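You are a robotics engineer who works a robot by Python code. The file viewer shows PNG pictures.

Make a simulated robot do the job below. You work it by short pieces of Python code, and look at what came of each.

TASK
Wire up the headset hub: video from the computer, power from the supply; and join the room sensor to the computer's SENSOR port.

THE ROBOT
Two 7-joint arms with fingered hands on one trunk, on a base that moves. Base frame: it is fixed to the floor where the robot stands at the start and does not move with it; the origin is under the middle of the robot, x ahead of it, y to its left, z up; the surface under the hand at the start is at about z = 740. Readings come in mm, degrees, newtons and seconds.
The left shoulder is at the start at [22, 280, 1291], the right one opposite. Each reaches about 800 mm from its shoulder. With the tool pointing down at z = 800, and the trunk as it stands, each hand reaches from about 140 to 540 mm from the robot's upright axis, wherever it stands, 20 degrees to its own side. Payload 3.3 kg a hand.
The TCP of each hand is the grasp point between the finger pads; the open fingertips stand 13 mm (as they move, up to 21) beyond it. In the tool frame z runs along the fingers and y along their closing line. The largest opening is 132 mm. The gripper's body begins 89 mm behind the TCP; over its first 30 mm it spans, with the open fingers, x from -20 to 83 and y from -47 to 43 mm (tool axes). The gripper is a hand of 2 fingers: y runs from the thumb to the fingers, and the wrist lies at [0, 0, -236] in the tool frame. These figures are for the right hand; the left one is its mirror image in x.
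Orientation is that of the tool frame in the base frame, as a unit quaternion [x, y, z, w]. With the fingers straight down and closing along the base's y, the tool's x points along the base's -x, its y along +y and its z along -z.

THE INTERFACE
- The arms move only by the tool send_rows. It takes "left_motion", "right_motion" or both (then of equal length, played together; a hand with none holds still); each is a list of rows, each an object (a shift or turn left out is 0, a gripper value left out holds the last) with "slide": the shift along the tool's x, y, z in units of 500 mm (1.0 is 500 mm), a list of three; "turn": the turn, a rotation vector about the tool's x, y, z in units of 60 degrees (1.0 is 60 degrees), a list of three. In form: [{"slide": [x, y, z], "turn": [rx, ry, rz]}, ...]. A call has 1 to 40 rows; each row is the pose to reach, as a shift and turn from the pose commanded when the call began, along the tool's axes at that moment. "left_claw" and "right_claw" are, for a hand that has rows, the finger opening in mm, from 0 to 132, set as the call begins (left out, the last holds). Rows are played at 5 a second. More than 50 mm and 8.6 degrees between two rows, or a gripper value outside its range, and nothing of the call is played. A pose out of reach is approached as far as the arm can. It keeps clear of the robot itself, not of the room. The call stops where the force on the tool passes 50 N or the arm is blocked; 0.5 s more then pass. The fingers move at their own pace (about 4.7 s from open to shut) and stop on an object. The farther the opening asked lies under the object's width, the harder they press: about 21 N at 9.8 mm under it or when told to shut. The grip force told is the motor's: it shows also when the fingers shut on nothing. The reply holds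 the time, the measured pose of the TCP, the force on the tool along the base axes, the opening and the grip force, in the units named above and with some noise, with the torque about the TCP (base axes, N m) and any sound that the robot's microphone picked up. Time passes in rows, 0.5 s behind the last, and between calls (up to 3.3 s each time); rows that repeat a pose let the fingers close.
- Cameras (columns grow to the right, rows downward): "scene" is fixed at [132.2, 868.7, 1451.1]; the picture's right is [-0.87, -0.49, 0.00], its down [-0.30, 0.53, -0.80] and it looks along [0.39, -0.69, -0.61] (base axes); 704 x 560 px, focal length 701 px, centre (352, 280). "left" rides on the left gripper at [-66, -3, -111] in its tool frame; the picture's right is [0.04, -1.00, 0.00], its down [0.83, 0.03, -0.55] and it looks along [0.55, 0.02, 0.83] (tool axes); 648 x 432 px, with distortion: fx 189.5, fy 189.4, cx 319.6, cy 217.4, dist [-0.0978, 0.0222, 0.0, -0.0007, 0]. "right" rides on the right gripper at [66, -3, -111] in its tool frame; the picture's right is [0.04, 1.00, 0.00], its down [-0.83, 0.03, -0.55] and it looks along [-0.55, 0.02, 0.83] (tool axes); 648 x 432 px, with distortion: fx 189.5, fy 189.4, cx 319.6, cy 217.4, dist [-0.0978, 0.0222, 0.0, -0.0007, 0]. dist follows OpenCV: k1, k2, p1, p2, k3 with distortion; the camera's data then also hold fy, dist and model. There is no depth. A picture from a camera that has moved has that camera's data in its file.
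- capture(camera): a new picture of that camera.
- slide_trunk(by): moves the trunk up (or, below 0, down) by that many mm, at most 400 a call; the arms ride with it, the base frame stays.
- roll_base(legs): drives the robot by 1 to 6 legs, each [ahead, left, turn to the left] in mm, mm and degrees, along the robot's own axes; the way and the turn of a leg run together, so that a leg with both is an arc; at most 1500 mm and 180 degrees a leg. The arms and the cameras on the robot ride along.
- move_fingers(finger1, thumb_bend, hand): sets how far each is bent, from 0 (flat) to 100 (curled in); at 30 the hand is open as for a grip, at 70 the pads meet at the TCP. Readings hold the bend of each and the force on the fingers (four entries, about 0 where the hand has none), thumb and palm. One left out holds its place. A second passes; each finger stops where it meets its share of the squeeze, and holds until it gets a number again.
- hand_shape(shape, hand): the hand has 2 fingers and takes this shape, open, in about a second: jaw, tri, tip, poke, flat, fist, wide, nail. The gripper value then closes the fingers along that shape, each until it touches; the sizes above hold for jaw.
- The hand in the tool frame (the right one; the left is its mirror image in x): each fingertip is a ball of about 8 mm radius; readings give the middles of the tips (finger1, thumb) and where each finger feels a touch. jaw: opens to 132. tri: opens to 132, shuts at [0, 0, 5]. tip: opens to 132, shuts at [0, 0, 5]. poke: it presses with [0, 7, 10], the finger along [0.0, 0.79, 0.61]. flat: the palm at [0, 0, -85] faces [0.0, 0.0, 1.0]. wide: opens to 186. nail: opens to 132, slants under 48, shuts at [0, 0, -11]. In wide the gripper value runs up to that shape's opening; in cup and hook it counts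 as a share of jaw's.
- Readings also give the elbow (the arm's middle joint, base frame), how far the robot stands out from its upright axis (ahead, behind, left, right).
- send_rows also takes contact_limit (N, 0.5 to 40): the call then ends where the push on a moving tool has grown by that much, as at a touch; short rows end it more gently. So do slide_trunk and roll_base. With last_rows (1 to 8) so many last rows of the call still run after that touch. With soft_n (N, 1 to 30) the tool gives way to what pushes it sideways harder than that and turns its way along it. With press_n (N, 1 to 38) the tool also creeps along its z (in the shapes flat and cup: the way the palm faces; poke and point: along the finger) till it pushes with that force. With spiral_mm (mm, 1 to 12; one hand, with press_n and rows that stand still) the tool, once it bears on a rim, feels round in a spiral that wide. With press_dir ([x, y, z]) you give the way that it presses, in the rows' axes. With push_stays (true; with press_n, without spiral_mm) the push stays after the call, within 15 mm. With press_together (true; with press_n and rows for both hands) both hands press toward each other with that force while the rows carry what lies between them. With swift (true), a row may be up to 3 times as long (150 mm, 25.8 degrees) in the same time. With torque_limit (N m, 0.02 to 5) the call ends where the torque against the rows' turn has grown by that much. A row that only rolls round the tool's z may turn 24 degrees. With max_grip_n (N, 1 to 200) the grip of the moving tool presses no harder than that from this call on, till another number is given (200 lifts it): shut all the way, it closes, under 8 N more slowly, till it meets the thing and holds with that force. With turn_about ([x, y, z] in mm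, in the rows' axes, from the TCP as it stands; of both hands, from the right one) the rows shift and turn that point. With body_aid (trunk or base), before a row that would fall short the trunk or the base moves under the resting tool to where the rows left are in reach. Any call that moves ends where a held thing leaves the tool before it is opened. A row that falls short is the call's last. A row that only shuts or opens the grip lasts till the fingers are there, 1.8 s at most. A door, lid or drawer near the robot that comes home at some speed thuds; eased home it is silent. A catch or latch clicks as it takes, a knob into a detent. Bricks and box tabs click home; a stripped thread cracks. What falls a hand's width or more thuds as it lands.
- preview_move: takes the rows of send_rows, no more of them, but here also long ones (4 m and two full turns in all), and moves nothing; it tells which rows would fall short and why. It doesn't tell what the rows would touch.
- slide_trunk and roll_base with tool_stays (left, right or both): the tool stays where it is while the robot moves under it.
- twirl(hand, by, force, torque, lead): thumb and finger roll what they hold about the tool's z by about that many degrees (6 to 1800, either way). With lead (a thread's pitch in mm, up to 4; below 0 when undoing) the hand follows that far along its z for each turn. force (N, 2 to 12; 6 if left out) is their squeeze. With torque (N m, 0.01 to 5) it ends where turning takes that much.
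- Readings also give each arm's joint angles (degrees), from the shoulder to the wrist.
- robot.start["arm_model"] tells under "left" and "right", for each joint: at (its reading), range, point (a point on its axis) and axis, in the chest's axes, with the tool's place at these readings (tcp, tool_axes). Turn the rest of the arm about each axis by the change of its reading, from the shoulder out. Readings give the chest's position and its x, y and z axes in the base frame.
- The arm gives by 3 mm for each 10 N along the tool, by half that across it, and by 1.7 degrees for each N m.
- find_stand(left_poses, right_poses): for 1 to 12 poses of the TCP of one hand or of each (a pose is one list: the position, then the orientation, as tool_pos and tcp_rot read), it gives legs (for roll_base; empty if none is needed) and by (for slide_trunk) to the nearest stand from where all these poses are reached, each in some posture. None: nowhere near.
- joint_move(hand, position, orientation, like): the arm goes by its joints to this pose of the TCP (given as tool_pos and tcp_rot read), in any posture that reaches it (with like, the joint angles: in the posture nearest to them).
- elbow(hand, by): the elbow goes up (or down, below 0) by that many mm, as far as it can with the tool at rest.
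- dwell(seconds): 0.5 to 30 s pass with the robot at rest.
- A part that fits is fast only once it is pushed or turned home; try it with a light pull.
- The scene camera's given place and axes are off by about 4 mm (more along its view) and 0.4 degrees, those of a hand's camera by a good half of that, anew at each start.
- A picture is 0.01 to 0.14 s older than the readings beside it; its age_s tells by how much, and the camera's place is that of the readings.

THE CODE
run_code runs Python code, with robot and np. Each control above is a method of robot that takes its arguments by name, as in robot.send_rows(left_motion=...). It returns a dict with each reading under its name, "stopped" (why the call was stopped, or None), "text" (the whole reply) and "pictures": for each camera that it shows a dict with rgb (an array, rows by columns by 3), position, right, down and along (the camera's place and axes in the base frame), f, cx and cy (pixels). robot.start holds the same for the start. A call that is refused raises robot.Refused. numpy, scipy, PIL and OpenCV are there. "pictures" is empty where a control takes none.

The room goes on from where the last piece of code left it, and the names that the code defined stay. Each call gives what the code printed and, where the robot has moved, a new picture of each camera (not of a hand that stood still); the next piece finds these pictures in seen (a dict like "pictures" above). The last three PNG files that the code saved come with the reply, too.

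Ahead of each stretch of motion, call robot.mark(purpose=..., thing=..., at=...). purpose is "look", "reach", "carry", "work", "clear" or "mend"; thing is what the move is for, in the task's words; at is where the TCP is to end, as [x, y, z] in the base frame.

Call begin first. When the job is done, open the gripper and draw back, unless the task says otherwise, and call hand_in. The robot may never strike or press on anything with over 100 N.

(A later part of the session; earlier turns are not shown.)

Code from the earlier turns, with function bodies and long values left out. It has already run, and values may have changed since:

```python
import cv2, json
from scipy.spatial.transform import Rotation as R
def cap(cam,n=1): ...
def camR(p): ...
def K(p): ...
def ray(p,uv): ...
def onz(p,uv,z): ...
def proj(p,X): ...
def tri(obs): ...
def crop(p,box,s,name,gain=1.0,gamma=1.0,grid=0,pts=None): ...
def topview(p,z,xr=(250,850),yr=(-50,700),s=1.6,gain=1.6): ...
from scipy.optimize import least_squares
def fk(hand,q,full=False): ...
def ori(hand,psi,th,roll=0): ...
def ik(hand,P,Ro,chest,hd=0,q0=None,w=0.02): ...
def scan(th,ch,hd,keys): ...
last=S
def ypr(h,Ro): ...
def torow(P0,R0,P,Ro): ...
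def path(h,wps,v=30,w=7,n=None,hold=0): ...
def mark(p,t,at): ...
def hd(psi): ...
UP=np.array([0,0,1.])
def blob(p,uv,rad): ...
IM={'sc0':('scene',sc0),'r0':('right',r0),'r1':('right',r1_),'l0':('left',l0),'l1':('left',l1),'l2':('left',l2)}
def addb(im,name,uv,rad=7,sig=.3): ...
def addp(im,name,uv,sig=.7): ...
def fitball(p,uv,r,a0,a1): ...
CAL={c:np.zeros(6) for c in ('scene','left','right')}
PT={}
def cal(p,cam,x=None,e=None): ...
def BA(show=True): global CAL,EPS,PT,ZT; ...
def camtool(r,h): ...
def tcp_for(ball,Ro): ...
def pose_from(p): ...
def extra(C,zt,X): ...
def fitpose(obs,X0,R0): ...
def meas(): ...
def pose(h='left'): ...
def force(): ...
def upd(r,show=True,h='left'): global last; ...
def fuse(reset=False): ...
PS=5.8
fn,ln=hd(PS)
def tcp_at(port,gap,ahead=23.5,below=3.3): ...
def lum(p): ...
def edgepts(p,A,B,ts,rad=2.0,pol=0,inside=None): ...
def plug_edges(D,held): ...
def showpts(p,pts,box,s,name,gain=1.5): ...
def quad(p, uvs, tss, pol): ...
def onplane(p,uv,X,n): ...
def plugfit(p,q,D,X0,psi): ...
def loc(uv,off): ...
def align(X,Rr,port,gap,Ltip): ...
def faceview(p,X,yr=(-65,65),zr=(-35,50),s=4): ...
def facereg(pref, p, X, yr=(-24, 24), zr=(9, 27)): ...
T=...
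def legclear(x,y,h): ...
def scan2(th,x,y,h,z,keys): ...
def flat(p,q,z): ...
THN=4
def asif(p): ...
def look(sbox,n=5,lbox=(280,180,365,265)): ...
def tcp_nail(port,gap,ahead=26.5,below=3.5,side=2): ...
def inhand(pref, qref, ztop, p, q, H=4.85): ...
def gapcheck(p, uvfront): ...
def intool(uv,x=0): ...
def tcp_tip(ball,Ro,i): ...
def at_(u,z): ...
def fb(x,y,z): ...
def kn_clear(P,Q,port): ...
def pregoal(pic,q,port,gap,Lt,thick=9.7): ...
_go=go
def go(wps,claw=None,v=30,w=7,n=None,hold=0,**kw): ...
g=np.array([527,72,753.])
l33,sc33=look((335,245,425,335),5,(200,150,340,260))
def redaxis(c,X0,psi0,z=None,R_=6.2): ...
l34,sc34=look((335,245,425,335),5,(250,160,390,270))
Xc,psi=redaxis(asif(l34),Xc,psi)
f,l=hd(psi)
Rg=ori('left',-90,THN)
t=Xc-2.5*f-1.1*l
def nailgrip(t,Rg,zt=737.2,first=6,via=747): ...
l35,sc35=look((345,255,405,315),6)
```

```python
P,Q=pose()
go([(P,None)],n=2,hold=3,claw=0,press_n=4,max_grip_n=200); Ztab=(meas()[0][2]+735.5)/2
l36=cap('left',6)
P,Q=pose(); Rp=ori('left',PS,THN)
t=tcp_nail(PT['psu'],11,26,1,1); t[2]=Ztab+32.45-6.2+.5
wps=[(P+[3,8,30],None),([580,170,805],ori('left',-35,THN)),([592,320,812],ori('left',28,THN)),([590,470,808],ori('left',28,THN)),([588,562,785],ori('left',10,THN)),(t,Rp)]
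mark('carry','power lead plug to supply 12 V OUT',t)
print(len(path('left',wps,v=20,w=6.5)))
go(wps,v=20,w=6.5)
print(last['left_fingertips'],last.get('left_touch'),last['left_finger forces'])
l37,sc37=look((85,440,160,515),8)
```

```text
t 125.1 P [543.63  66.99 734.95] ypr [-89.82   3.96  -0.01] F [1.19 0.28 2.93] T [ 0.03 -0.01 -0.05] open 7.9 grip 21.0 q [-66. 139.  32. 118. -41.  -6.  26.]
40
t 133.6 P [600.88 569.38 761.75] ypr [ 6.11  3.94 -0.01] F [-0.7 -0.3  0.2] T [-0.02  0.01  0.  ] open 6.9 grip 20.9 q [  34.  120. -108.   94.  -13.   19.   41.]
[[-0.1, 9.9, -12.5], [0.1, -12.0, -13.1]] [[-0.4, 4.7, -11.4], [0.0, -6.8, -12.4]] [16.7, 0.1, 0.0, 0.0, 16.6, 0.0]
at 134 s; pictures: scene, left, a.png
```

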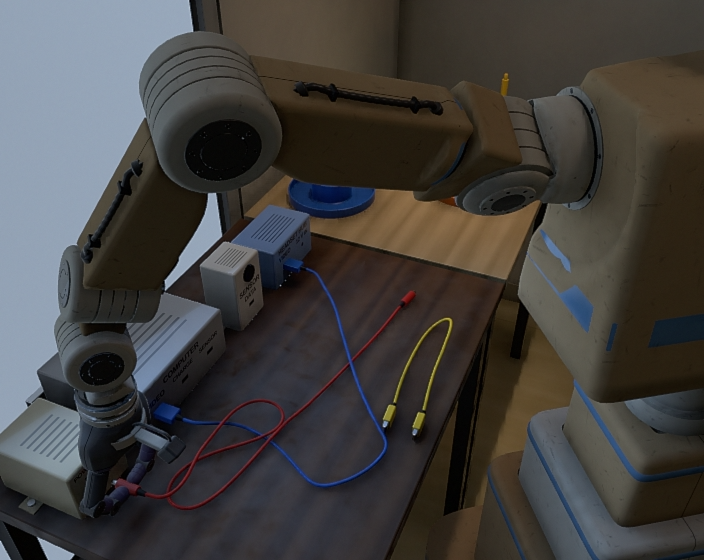

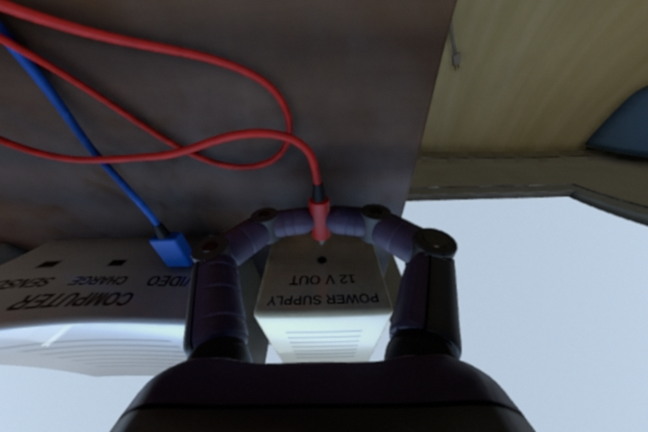

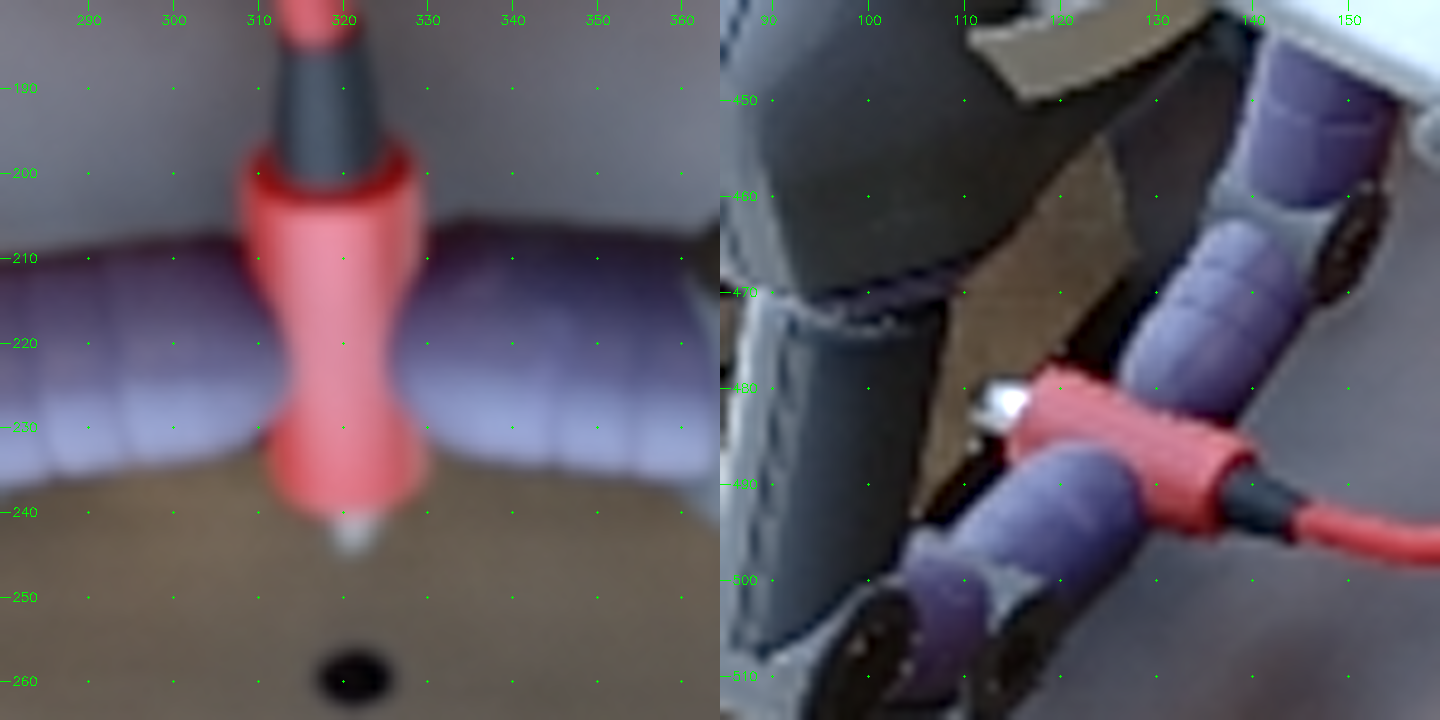

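```python
IM['l35']=('left',l35); addb('l35','hubP',(577,248),14,.6)
IM['l37']=('left',l37); uvp=addb('l37','psu',(321.3,259.8),8); addb('l37','compC',(117,263),(17,6),.4); addb('l37','compS',(48,265),(20,6),.6)
BA(False);print(CAL['left'],ZT,PT['psu'],EPS['l35'],EPS['l37'])
def redinhand(pref,uvs_ref,p,uvs):
    # uvs: top of the rear rim, top of the front rim, top of the pin's end
    hs=np.array([6.0,5.8,2.3]); cs=np.array([onz(pref,u,ZT+6.2+h) for u,h in zip(uvs_ref,hs)]); ax=cs-hs[:,None]*UP; d=ax[2]-ax[0]
    R0=R.from_euler('z',np.degrees(np.arctan2(d[1],d[0])),degrees=True); X0=ax[0]; M=R0.inv().apply(cs-X0)
    Rc=R.from_matrix(camR(p)@camR(pref).T); X1=p['position']+Rc.apply(X0-pref['position']); R1=Rc*R0; G=np.array([11,0,2.])
    def mk(x):
        Rr=R1*R.from_rotvec(x[3:],degrees=True); return X1+R1.apply(G+x[:3])-Rr.apply(G),Rr
    def fn_(x):
        X,Rr=mk(x); return np.r_[((proj(p,X+Rr.apply(M))-uvs)/.25).ravel(),x[:3]/[.4,1,.5],x[3:]/[.01,2,2]]
    s=least_squares(fn_,np.zeros(6)); print('model',M[:,0],'slip',s.x); return mk(s.x)+(M[2,0],)
c35=cal(l35,'left',e=EPS['l35']);c37=cal(l37,'left',e=EPS['l37'])
X,Rr,Lt=redinhand(c35,[(319.6,202.5),(320.7,241),(321.2,245.7)],c37,np.array([(319,203.3),(320.6,240.6),(321,245.3)]))
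port=onplane(c37,uvp,PT['psu'],fn)
t,Qi=align(X,Rr,port,3,Lt);print(t,ypr('left',Qi),pose()[0],Ztab+32.45-6.2)
showpts(sc37,proj(cal(sc37,'scene'),[X,X+Rr.apply([28,0,0]),X+Rr.apply([Lt,0,0]),X+Rr.apply([-12,0,0])]),(100,465,155,505),18,'a.png',1.5)
```

```text
[ 0.58 -0.48  3.4  -0.08  0.1   0.1 ] 741.5254321648845 [637.95 573.53 773.95] [ 0.2   0.04 -0.39 -0.01  0.05  0.  ] [ 0.23 -0.17 -0.15  0.01  0.    0.02]
model [ 0.   28.94 36.82] slip [ 0.13 -0.24  0.04 -0.    1.45  0.37]
plug ypr [5.73 1.56 0.09] port-tip (fwd,left,up) [17.14 -0.24  0.43]
[615.73 570.68 761.67] [ 6.09  5.52 -0.11] [601.3  569.5  761.77] 761.4772759405282
at 134 s; pictures: a.png
```

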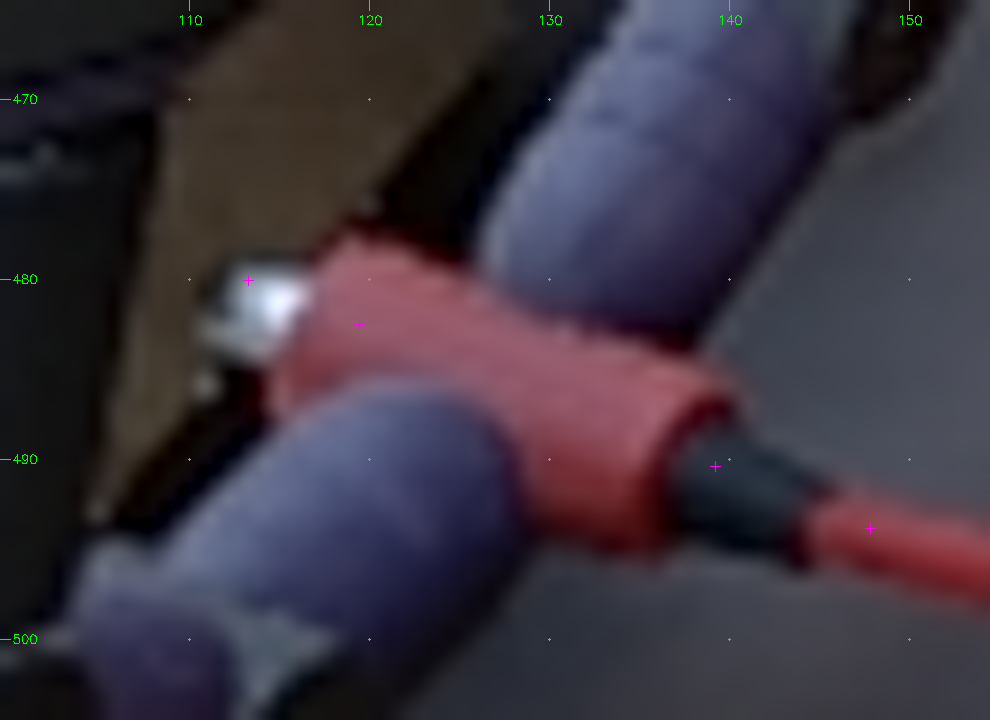

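```python
t[2]=762.3; Qi=ori('left',6,5.3,0); Pface=t+3*fn
mark('work','push power plug into supply 12 V OUT',Pface+9*fn)
go([(t-1*fn,Qi)],v=4)
go([(Pface+6*fn,Qi)],v=1.2,contact_limit=3)
print('in',(meas()[0]-Pface)@np.array([fn,ln,UP]).T,last['left_fingertips'],last['left_finger forces'])
l38,sc38=look((85,450,145,510),8)
```

```text
t 134.7 P [614.52 570.73 761.68] ypr [5.82 4.97 0.17] F [-0.7  0.1 -1. ] T [0. 0. 0.] open 6.9 grip 20.9 q [  34.  120. -107.   92.  -13.   20.   41.]
t 136.7 P [617.81 571.43 761.94] ypr [ 5.81  5.65 -0.16] F [ 0.5 -1.6  0.9] T [-0.02 -0.01 -0.06] open 6.9 grip 20.9 q [  34.  119. -108.   91.  -13.   20.   41.]
    ["stopped in row 7 (left hand): the force on the tool changed by as much as was asked; the commanded pose now lies on the row's line, as far along as the tool got"]
in [-0.85  0.53 -0.36] [[-0.1, 9.9, -12.5], [0.1, -12.0, -13.1]] [17.4, 0.0, 0.0, 0.0, 16.6, 0.0]
at 137 s; pictures: scene, left, a.png
```

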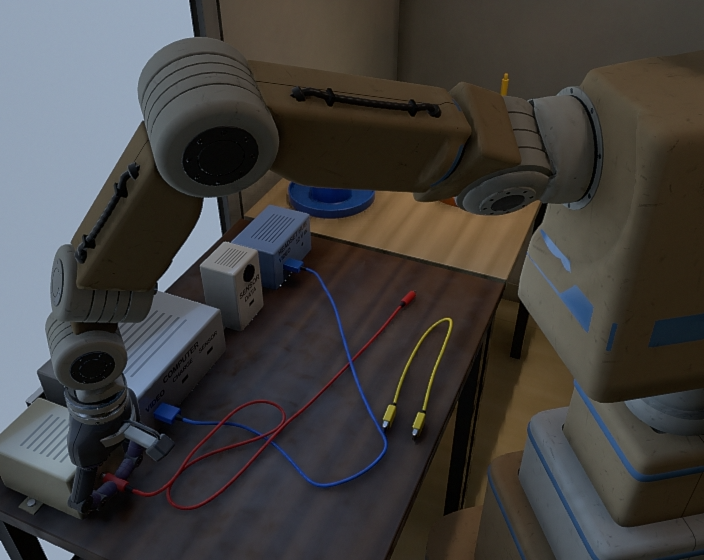

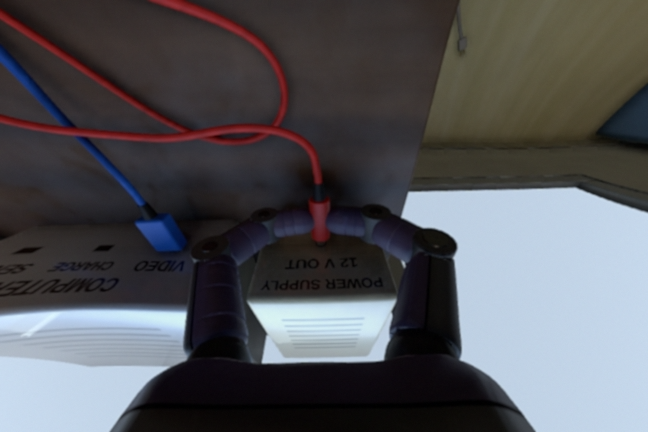

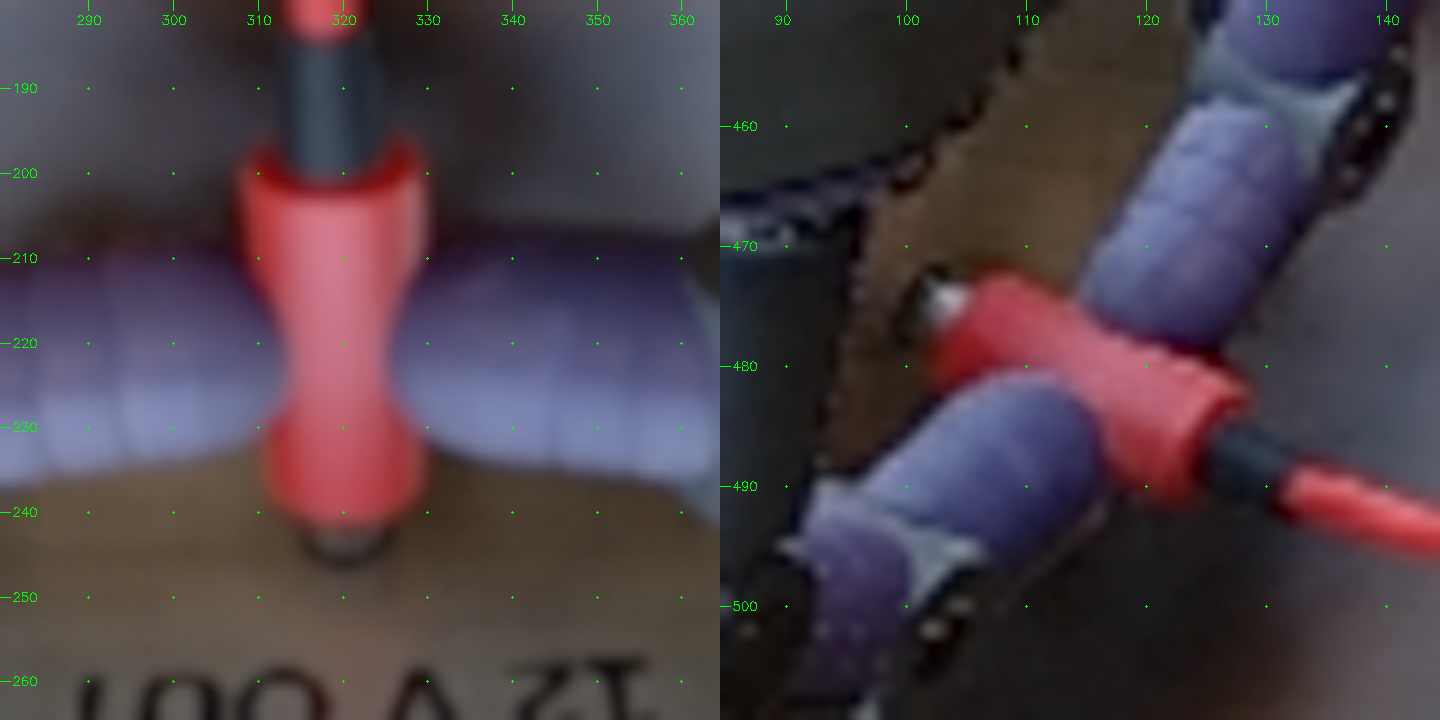

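```python
P,Q=pose(); P1=P+.5*UP-.7*ln
go([(P1+.5*fn,None),(P1+13.5*fn,None)],v=1.1,contact_limit=15)
print('in',(meas()[0]-Pface)@np.array([fn,ln,UP]).T,last['left_fingertips'],last['left_finger forces'])
l39,sc39=look((85,450,145,510),8)
```

```text
t 140.0 P [626.56 572.49 762.39] ypr [6.05 5.16 0.03] F [-11.5  -1.9   2. ] T [ 0.02 -0.13  0.  ] open 7.0 grip 20.6 q [  34.  118. -106.   89.  -14.   22.   41.]
    ['heard: snap']
in [7.96 0.7  0.09] [[-0.1, 9.9, -12.5], [0.1, -12.0, -13.1]] [18.1, 0.0, 0.0, 0.1, 17.3, 0.0]
at 140 s; pictures: scene, left, a.png
```

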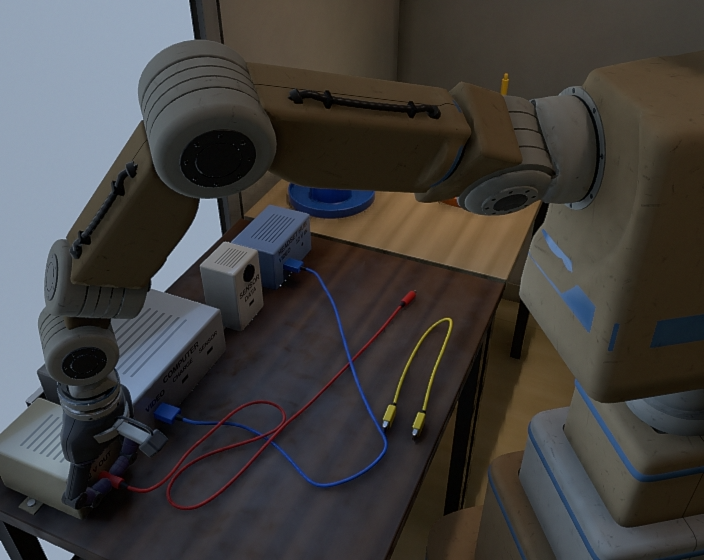

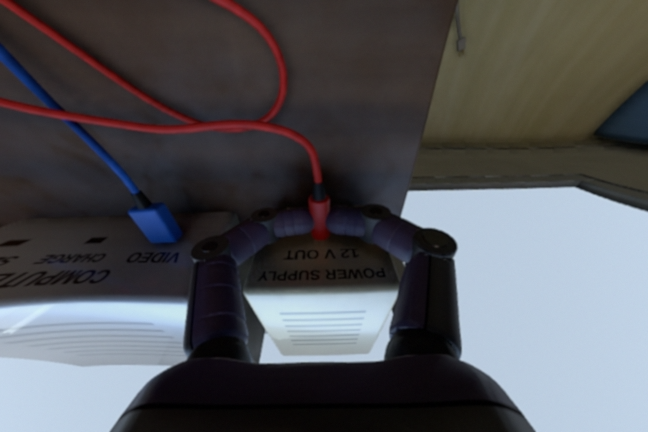

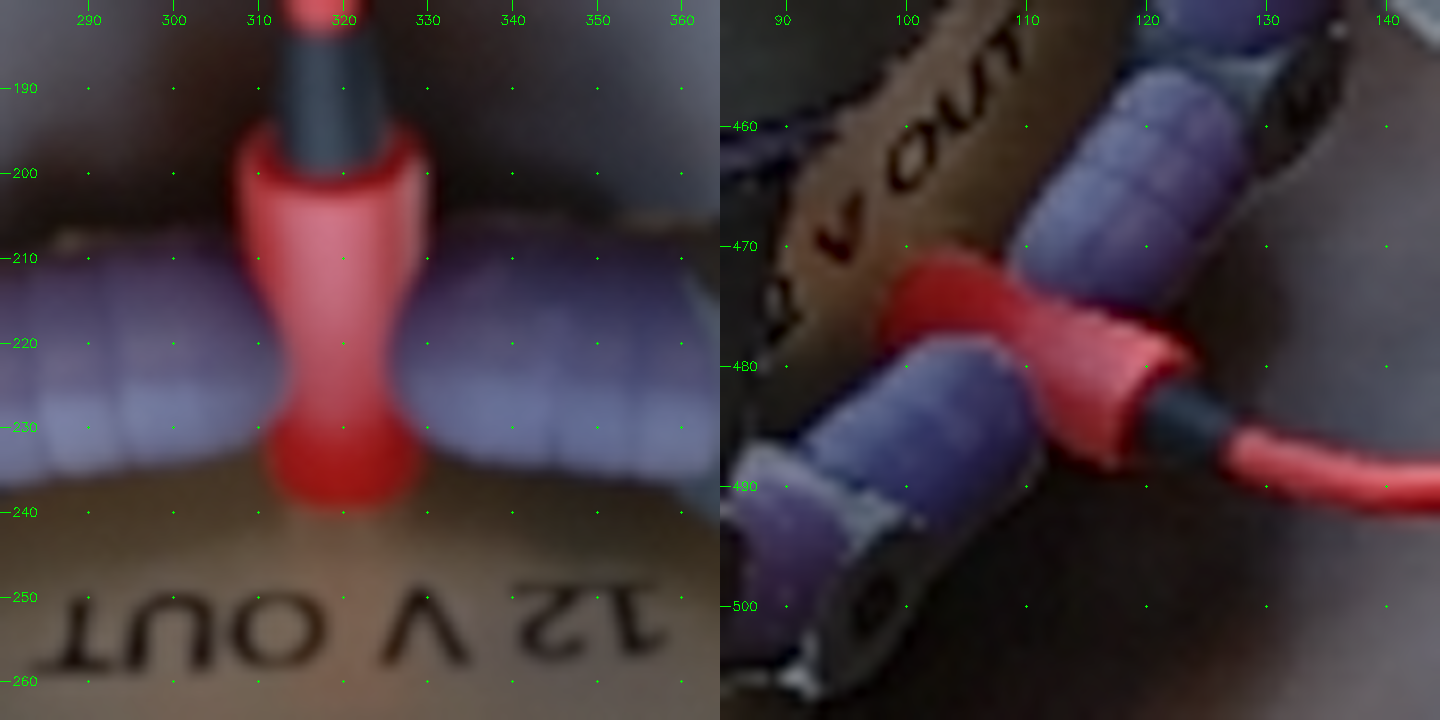

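```python
P,Q=pose()
mark('work','light pull on power plug',P-6.3*fn)
go([(P-6.3*fn+.4*UP,None)],v=1.5,hold=2)
print('in',(meas()[0]-Pface)@np.array([fn,ln,UP]).T)
P,Q=pose(); Rg=ori('left',-93,THN)
wps=[(P+[-5,0,28],None),([575,500,840],ori('left',-8,THN)),([500,170,830],ori('left',-80,THN)),([485,80,755],Rg),([485,80,736],Rg),([500,78,780],Rg),([672,59,763],Rp)]
rows=path('left',wps,v=40,w=8)
print(len(rows),robot.preview_move(left_motion=rows[::-1][::2][::-1] if len(rows)>40 else rows)['text'])
T.update(r2=((485,80,736),-93),hubP=((672,59,763),5.8))
for x,y,h,z in ((82.5,112,-49,1131),(70,40,-33,1131)):
    ch=np.array([x+13*np.cos(np.radians(h)),y+13*np.sin(np.radians(h)),z]);print(legclear(x,y,h))
    for q in ([-60,140,35,110,-45,0,20],[92,45,-115,110,-62,0,30]):
        for k in ('r2','hubP'):
            q,e=ik('left',T[k][0],ori('left',T[k][1],4),ch,h,np.array(q,float));print('  ',k,q.round(0),round(e))
```

```text
t 141.7 P [625.57 571.74 763.16] ypr [ 5.96  5.49 -0.07] F [-1.81  0.86  1.54] T [ 0.02 -0.04  0.01] open 7.0 grip 21.1 q [  34.  119. -106.   90.  -14.   21.   41.]
in [6.9  0.06 0.86]
35 left hand would fall short: row 10, 11, 12, 13, 14, 15, 16, 17, 18, 19, 20 (row 10: joint 4 at its end (1 is at the shoulder); short by 11.0 mm and 2.0 degrees; another posture of the arm reaches the last pose; with body_aid the robot looks for a place from which the rows are in reach)
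left fingertips at the last pose, as now bent (base frame): [[672.0, 49.0, 776.0], [669.0, 71.0, 777.0]]
[ 25.  70. 226.]
   r2 [-66. 147.  24. 129. -31. -14.  32.] 11
   hubP [-66. 147.  21.  91. -35.  16. 109.] 2
   r2 [  89.   49. -116.  127.  -65.  -18.   30.] 0
   hubP [  96.   47. -117.   84.  -67.    2.   92.] 0
[ 21.  56. 326.]
   r2 [-66. 147.  29. 122. -33.  -6.  15.] 26
   hubP [-66. 147.  31.  90. -39.  14.  95.] 53
   r2 [  90.   42. -115.  117.  -63.  -12.   12.] 0
   hubP [  93.   28. -118.   63.  -66.   10.   76.] 0
at 142 s; pictures: scene
```

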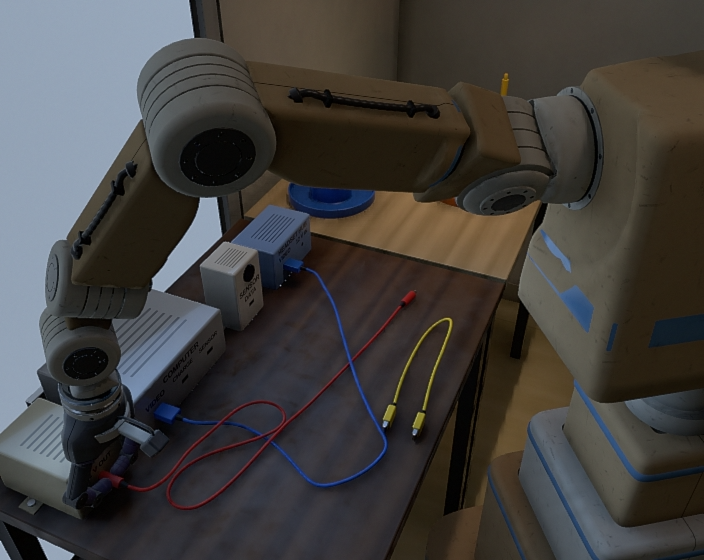

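```python
P,Q=pose()
go([(P-2*fn,None)],v=1,hold=2)
print('in',(meas()[0]-Pface)@np.array([fn,ln,UP]).T)
l40,sc40=look((85,450,145,510),8)
```

```text
t 143.0 P [625.78 571.7  762.69] ypr [ 5.97  5.61 -0.17] F [3.68 2.03 0.87] T [-0.04  0.03  0.01] open 6.9 grip 20.7 q [  34.  119. -106.   90.  -14.   21.   41.]
in [ 7.1  -0.01  0.39]
at 143 s; pictures: scene, a.png
```

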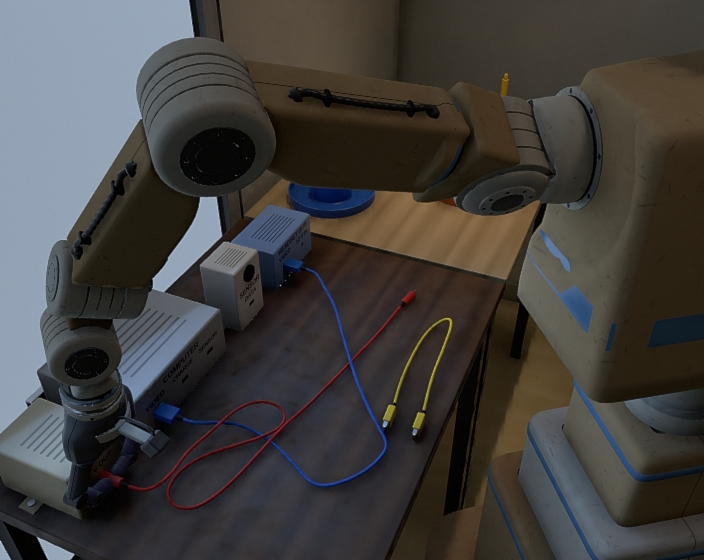

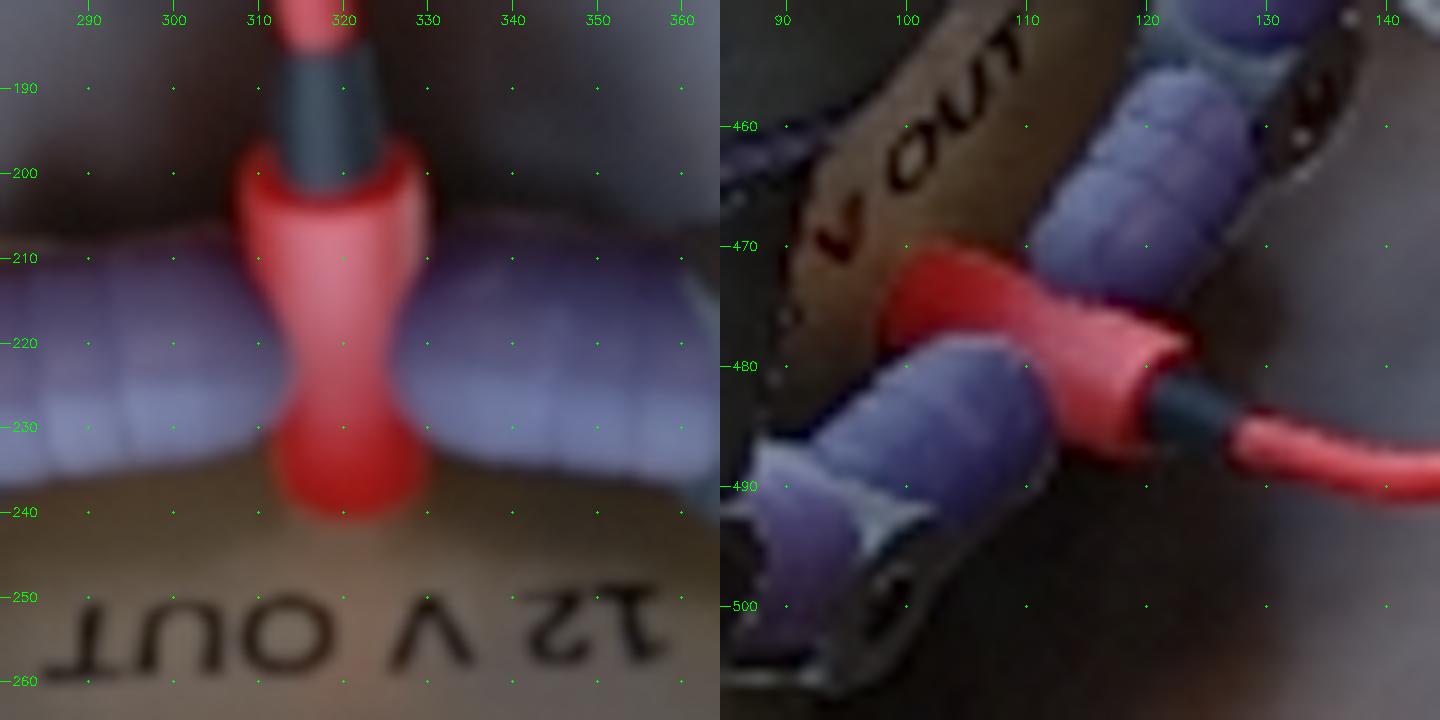

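```python
P,Q=pose()
def chest(): return np.array(last['chest position']),np.array(last['chest axes']).T
def fkw(q):
    c,A=chest();p,B,pts=fk('left',q,True);return c+A@p,R.from_matrix(A@B),[c+A@x for x in pts]
def ikw(P,Ro,q0):
    c,A=chest(); Rc=R.from_matrix(A); return ik('left',Rc.inv().apply(np.array(P)-c),Rc.inv()*Ro,np.zeros(3),0,np.array(q0,float))
qn=np.array(last['left_joint angles'],float)
up=np.array([590,565,835.]); Qu=ori('left',0,THN); dn=np.array([487,85,815.])
qa,_=ikw(up,Qu,qn); qb,_=ikw(dn,Rg,[92,45,-115,110,-62,0,30]); print(qa,qb)
mark('clear','power lead plug at supply',up)
go([(P+1.3*fn+.5*ln,None)],claw=26,n=2,hold=3)
go([(P+[-4,0,25],None),(up,Qu)],v=16)
qa=np.array(last['left_joint angles'],float)
for u in np.linspace(0,1,11):
    p,B,pts=fkw(qa+(qb-qa)*u);print(p.round(0),ypr('left',B).round(0),pts[3].round(0))
```

```text
[ -12.05  126.23 -103.88   99.67   31.51   23.3    54.89] [ 113.13   50.75 -120.63  137.11  -67.67   -4.07   38.46]
t 145.4 P [624.23 571.97 762.93] ypr [ 5.94  5.41 -0.12] F [ 0.08  0.14 -0.29] T [-0.04  0.   -0.03] open 26.5 grip 0.2 q [  34.  119. -106.   90.  -14.   21.   41.]
t 147.4 P [588.99 566.08 835.53] ypr [0.11 4.06 0.04] F [ 1.3 -0.5  0. ] T [0.02 0.01 0.  ] open 26.5 grip 0.1 q [  28.  133. -101.  102.  -16.   25.   34.]
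[586. 568. 838.] [ 0.  4. -0.] [ 431.  485. 1289.]
[561. 497. 776.] [-1. -2. -8.] [ 446.  503. 1246.]
[536. 418. 735.] [ -5.  -7. -15.] [ 465.  508. 1204.]
[512. 340. 714.] [-10. -10. -21.] [ 488.  501. 1166.]
[489. 270. 710.] [-19. -12. -26.] [ 513.  482. 1135.]
[468. 212. 718.] [-30. -11. -29.] [ 538.  454. 1115.]
[453. 168. 732.] [-43.  -7. -29.] [ 562.  419. 1106.]
[445. 137. 749.] [-57.  -3. -27.] [ 581.  379. 1110.]
[448. 115. 767.] [-70.   1. -20.] [ 595.  338. 1126.]
[462. 100. 789.] [-82.   4. -11.] [ 600.  298. 1152.]
[488.  87. 815.] [-93.   4.   0.] [ 597.  262. 1188.]
at 147 s; pictures: scene, left
```

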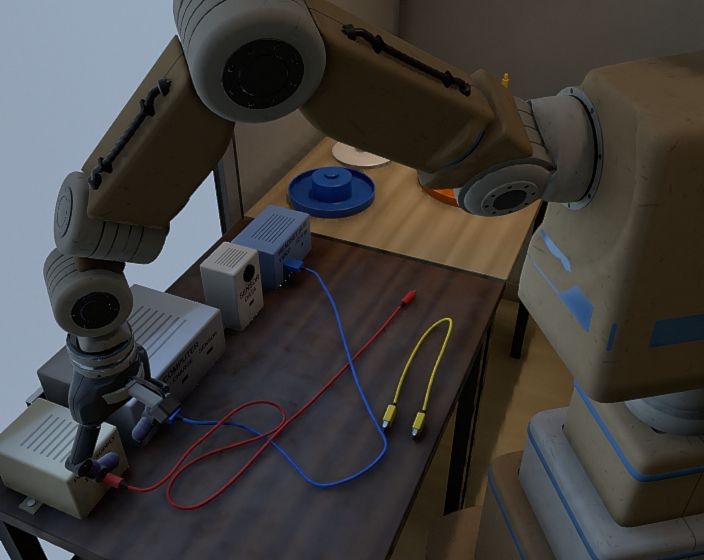

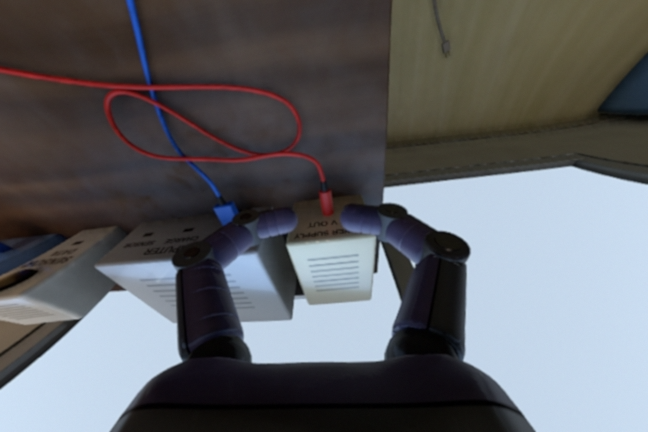

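```python
def pv(wps,v=40,w=8):
    rows=path('left',wps,v=v,w=w); n=len(rows)
    while len(rows)>40: rows=rows[::-1][::2][::-1]
    return n,robot.preview_move(left_motion=rows)['text'].split('\n')[0][:230]
for x,z,h1,h2 in ((595,795,-10,-45),(580,795,-30,-70),(595,820,-10,-45),(570,785,0,-20)):
    wps=[([x-10,520,max(z,810)],ori('left',h1/2,THN)),([x,400,z],ori('left',h1,THN)),([x-5,250,z],ori('left',h2,THN)),([500,100,z],Rg),([485,80,740],Rg),([485,0,740],Rg)]
    print(x,z,pv(wps))
for mid,hm in (([600,370,845],-15),([590,420,845],-10)):
    for q0 in ([70,92,-110,125,-50,5,60],[95,95,-110,125,-60,5,60]):
        def fq(q):
            p,B,_=fkw(q);return np.r_[p-mid,(B*ori('left',hm,THN).inv()).as_rotvec()*300,(q-q0)*.03]
        qm=least_squares(fq,q0).x; print('mid',qm.round(0))
        print('  ',[tuple(fkw(qa+(qm-qa)*u)[0].round(0).tolist()) for u in (.25,.5,.75)],[tuple(fkw(qm+(qb-qm)*u)[0].round(0).tolist()) for u in (.25,.5,.75)])
```

```text
595 795 (22, 'every row is in reach')
580 795 (22, 'every row is in reach')
595 820 (24, 'left hand would fall short: row 22, 23, 24 (row 22: joint 1, 2 at its end (1 is at the shoulder); short by 33.0 mm and 0.0 degrees; another posture of the arm reaches the last pose; with body_aid the robot looks for a place from w')
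570 785 (25, 'every row is in reach')
mid [ 69. 118. -74. 126. -77.   3.  44.]
   [(583.0, 498.0, 809.0), (582.0, 437.0, 804.0), (586.0, 394.0, 818.0)] [(574.0, 253.0, 808.0), (535.0, 162.0, 801.0), (501.0, 108.0, 806.0)]
mid [ 90. 116. -83. 125. -90.   1.  43.]
   [(575.0, 496.0, 801.0), (571.0, 430.0, 794.0), (578.0, 387.0, 811.0)] [(596.0, 259.0, 826.0), (567.0, 170.0, 819.0), (525.0, 112.0, 817.0)]
mid [ 63. 127. -78. 123. -68.   6.  39.]
   [(585.0, 517.0, 821.0), (584.0, 472.0, 818.0), (585.0, 439.0, 827.0)] [(565.0, 286.0, 795.0), (527.0, 179.0, 787.0), (495.0, 114.0, 798.0)]
mid [ 83. 125. -82. 122. -84.   2.  37.]
   [(581.0, 514.0, 814.0), (579.0, 466.0, 810.0), (581.0, 433.0, 821.0)] [(592.0, 290.0, 815.0), (564.0, 184.0, 808.0), (522.0, 116.0, 811.0)]
at 147 s; pictures: scene
```

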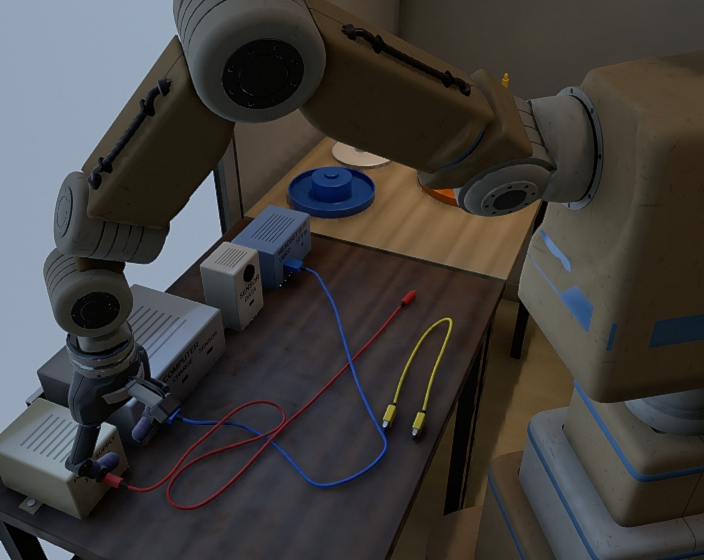

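```python
x,z=578,790
wps=[([570,520,810],ori('left',-8,THN)),([x,400,z],ori('left',-20,THN)),([x-5,250,z],ori('left',-52,THN)),([498,100,z],Rg),([485,82,755],Rg)]
r=pv(wps+[([485,0,740],Rg)],30,7);print(r);assert r[1].startswith('every')
mark('reach','second power lead plug',[485,82,737])
go(wps,v=30)
print(last['left_fingertips'])
l41,sc41=look((365,255,455,345),5,(250,160,390,270))
c=asif(l41);Xc,psi=redaxis(c,[485,75],-93)
```

```text
(26, 'every row is in reach')
t 152.4 P [484.4   82.44 755.31] ypr [-92.78   3.73   0.11] F [-0.1  0.9 -0.2] T [-0.01 -0.03 -0.01] open 26.4 grip 0.1 q [-64. 143.  33. 133. -43. -14.  37.]
[[0.0, 20.9, -10.9], [-0.2, -21.5, -11.6]]
red centre [484.15  73.54 747.73] psi -95.2 w 11.875 len 27.75
at 152 s; pictures: scene, left, a.png
```

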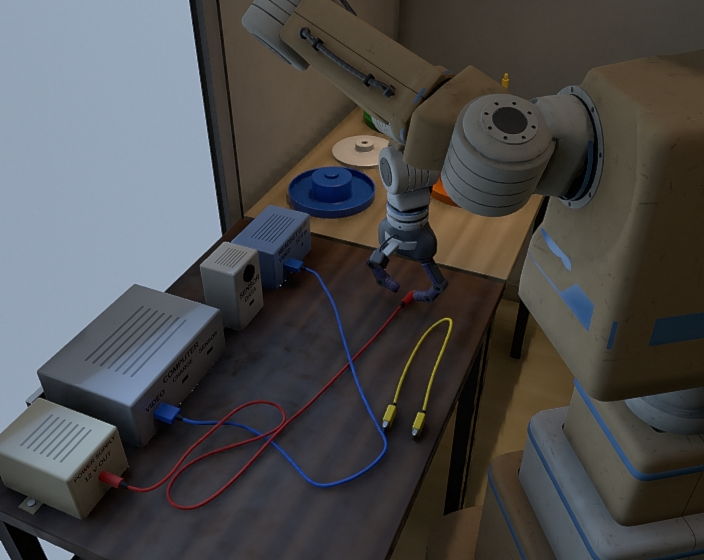

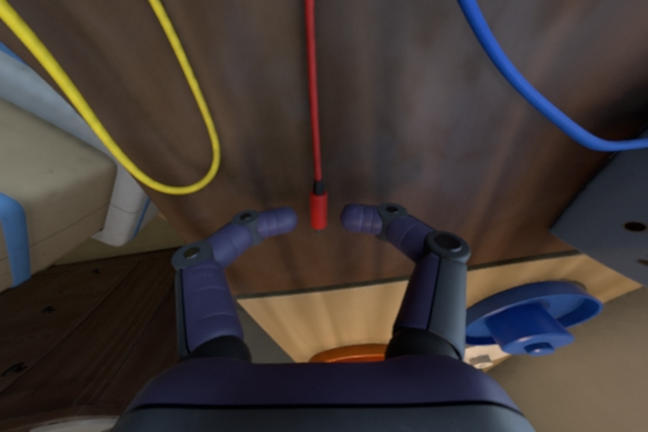

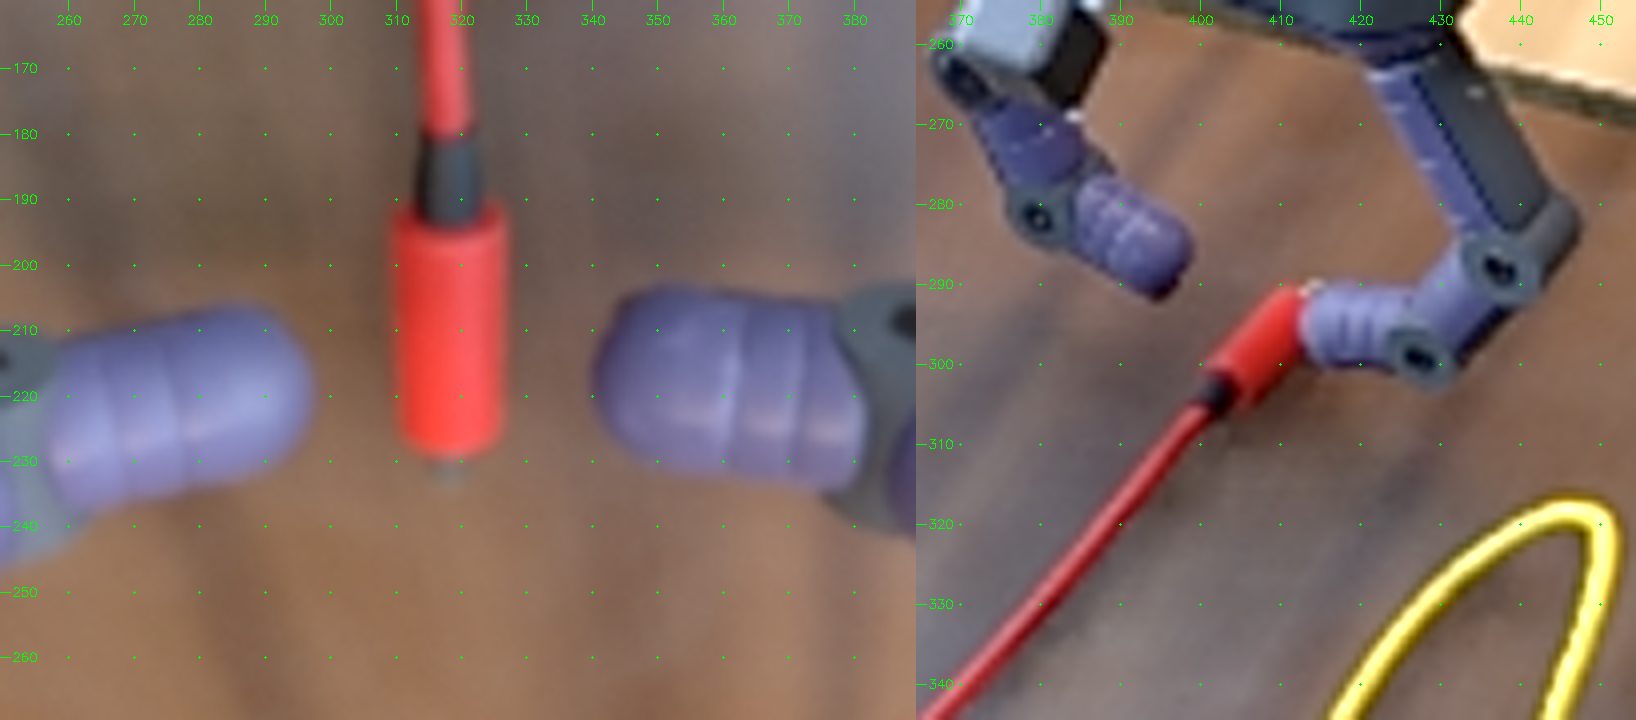

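```python
f,l=hd(psi); Rg=ori('left',-94.5,THN); t=Xc-6.5*f-.6*l; t[2]=734
print(pv([(t,Rg)],10))
print(pv([(t,Rg),(t+[5,0,30],Rg),([580,50,775],ori('left',-25,THN)),([645,56,763],Rp),([678,59,762],Rp)],20))
for z in (1131,1105,1085):
    ch=chest()[0].copy();ch[2]=z;q=np.array(last['left_joint angles'],float)
    for P_,R_ in ((t,Rg),([645,56,763],Rp),([678,59,762],Rp)):
        q,e=ikw(np.array(P_)+[0,0,1131-z],R_,q);print(z,q.round(0),round(e,1))
print(last['chest position'],last['stands out'])
```

```text
(4, 'every row is in reach')
(21, 'every row is in reach')
1131 [-66. 147.  27. 129. -35. -15.  32.] 0.2
1131 [-65. 141.  33.  96. -47.   9. 108.] 0.1
1131 [-66. 142.  30.  88. -45.  14. 103.] 0.1
1105 [-64. 141.  36. 132. -45. -13.  34.] 0.1
1105 [-61. 140.  34.  98. -50.  11. 108.] 0.1
1105 [-62. 141.  32.  90. -49.  15. 102.] 0.1
1085 [-61. 140.  37. 134. -47. -10.  36.] 0.1
1085 [-58. 140.  34. 100. -53.  13. 108.] 0.1
1085 [-59. 140.  32.  91. -52.  17. 102.] 0.1
[90.8, 97.6, 1128.1] [361.0, 299.0, 516.0, 520.0]
at 152 s; pictures: scene
```

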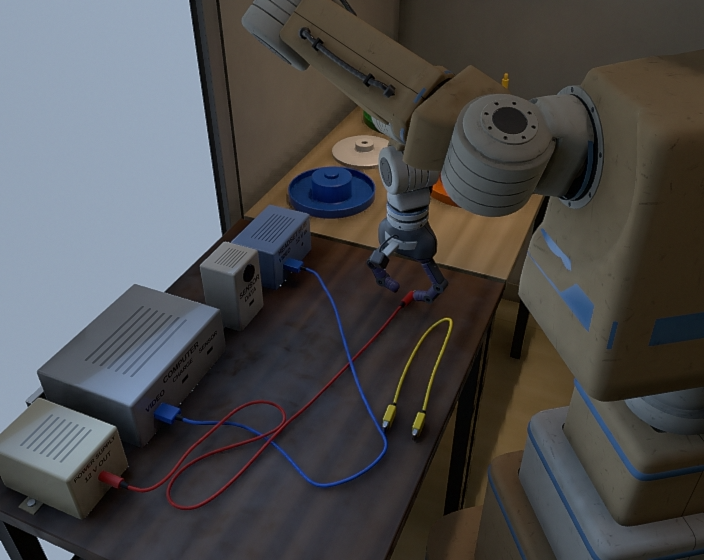

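```python
nailgrip(t,Rg,zt=736.5)
l42,sc42=look((380,270,440,330),6)
```

```text
t 154.0 P [484.55  79.29 737.31] ypr [-94.58   3.89   0.13] F [0.1 0.7 0.6] T [ 0.01  0.04 -0.01] open 26.5 grip 0.0 q [-66. 146.  30. 130. -38. -16.  34.]
t 156.8 P [483.62  79.21 735.84] ypr [-94.54   3.87   0.14] F [ 0.02 -0.24  2.95] T [ 0.06 -0.03  0.  ] open 8.8 grip 5.9 q [-67. 146.  30. 130. -38. -16.  34.]
[[0.4, 10.1, -12.6], [0.9, -13.9, -11.8]] [[-0.4, 4.9, -10.5], [-1.3, -7.7, -9.0]] [5.9, 0.0, 0.0, 0.0, 6.5, 0.0]
at 157 s; pictures: scene, left, a.png
```

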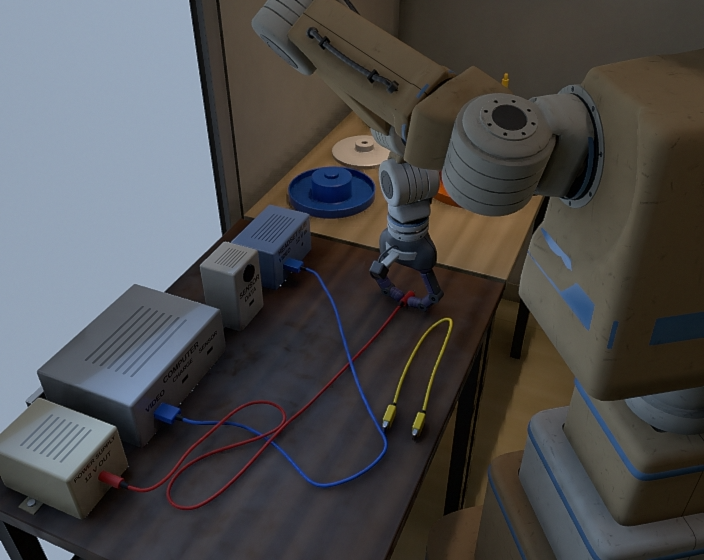

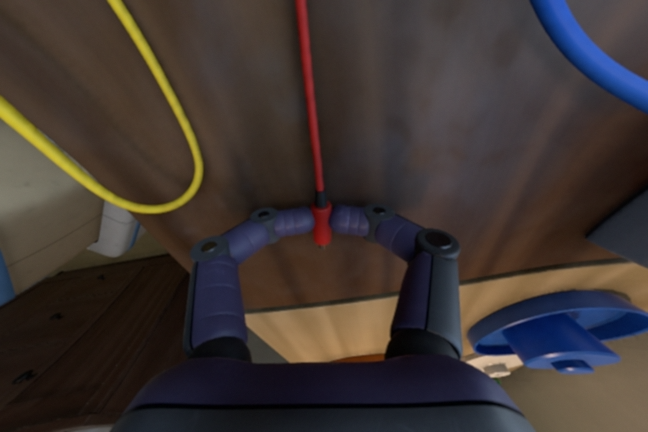

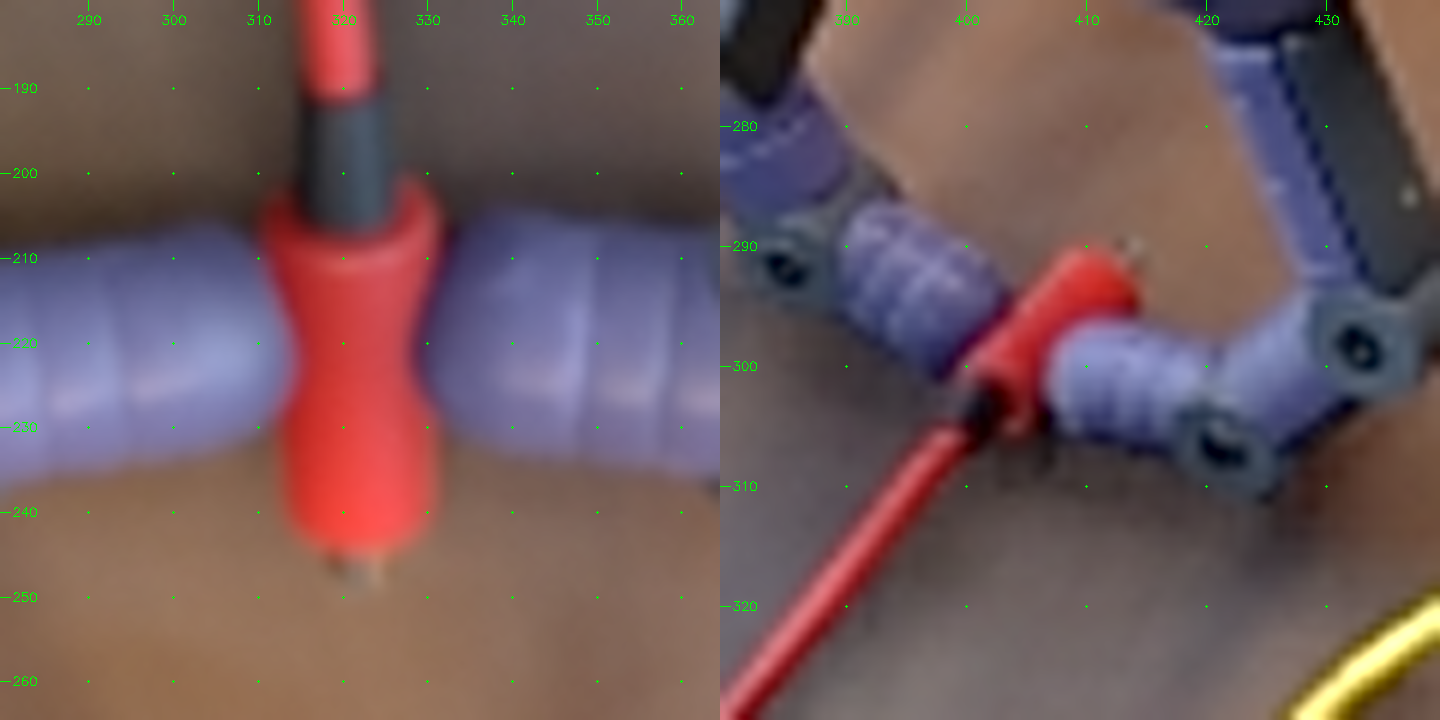

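```python
P,Q=pose()
_go([(P,None)],n=2,hold=3,claw=0,press_n=4,max_grip_n=200); Ztab=(meas()[0][2]+735.8)/2
P,Q=pose(); Rp=ori('left',PS,5)
t=tcp_nail(PT['hubP'],10,24.5,1,1.5); t[2]=Ztab+27.2
wps=[(P+[6,-2,25],None),([565,52,772],ori('left',-35,4.5)),([625,54,766],ori('left',3,5)),(t,Rp)]
mark('carry','power lead plug to hub 12 V IN',t)
go(wps,v=16,w=6.5)
print(last['left_fingertips'],last.get('left_touch'),last['left_finger forces'])
l43,sc43=look((285,220,345,280),8)
```

```text
t 158.0 P [483.91  79.32 735.39] ypr [-94.55   3.87   0.14] F [ 0.49 -0.55  2.95] T [0.03 0.   0.02] open 7.2 grip 21.0 q [-67. 146.  30. 130. -38. -16.  34.]
t 162.9 P [659.08  57.1  761.93] ypr [5.43 5.08 0.11] F [-0.3  0.4 -0.6] T [-0.03  0.03  0.02] open 6.6 grip 21.1 q [-66. 141.  34.  95. -49.   8. 107.]
[[-0.4, 9.2, -12.0], [0.2, -12.1, -12.0]] [[-0.5, 4.6, -11.0], [-0.3, -6.1, -10.8]] [16.4, 0.0, 0.0, 0.1, 16.6, 0.1]
at 163 s; pictures: scene, left, a.png
```

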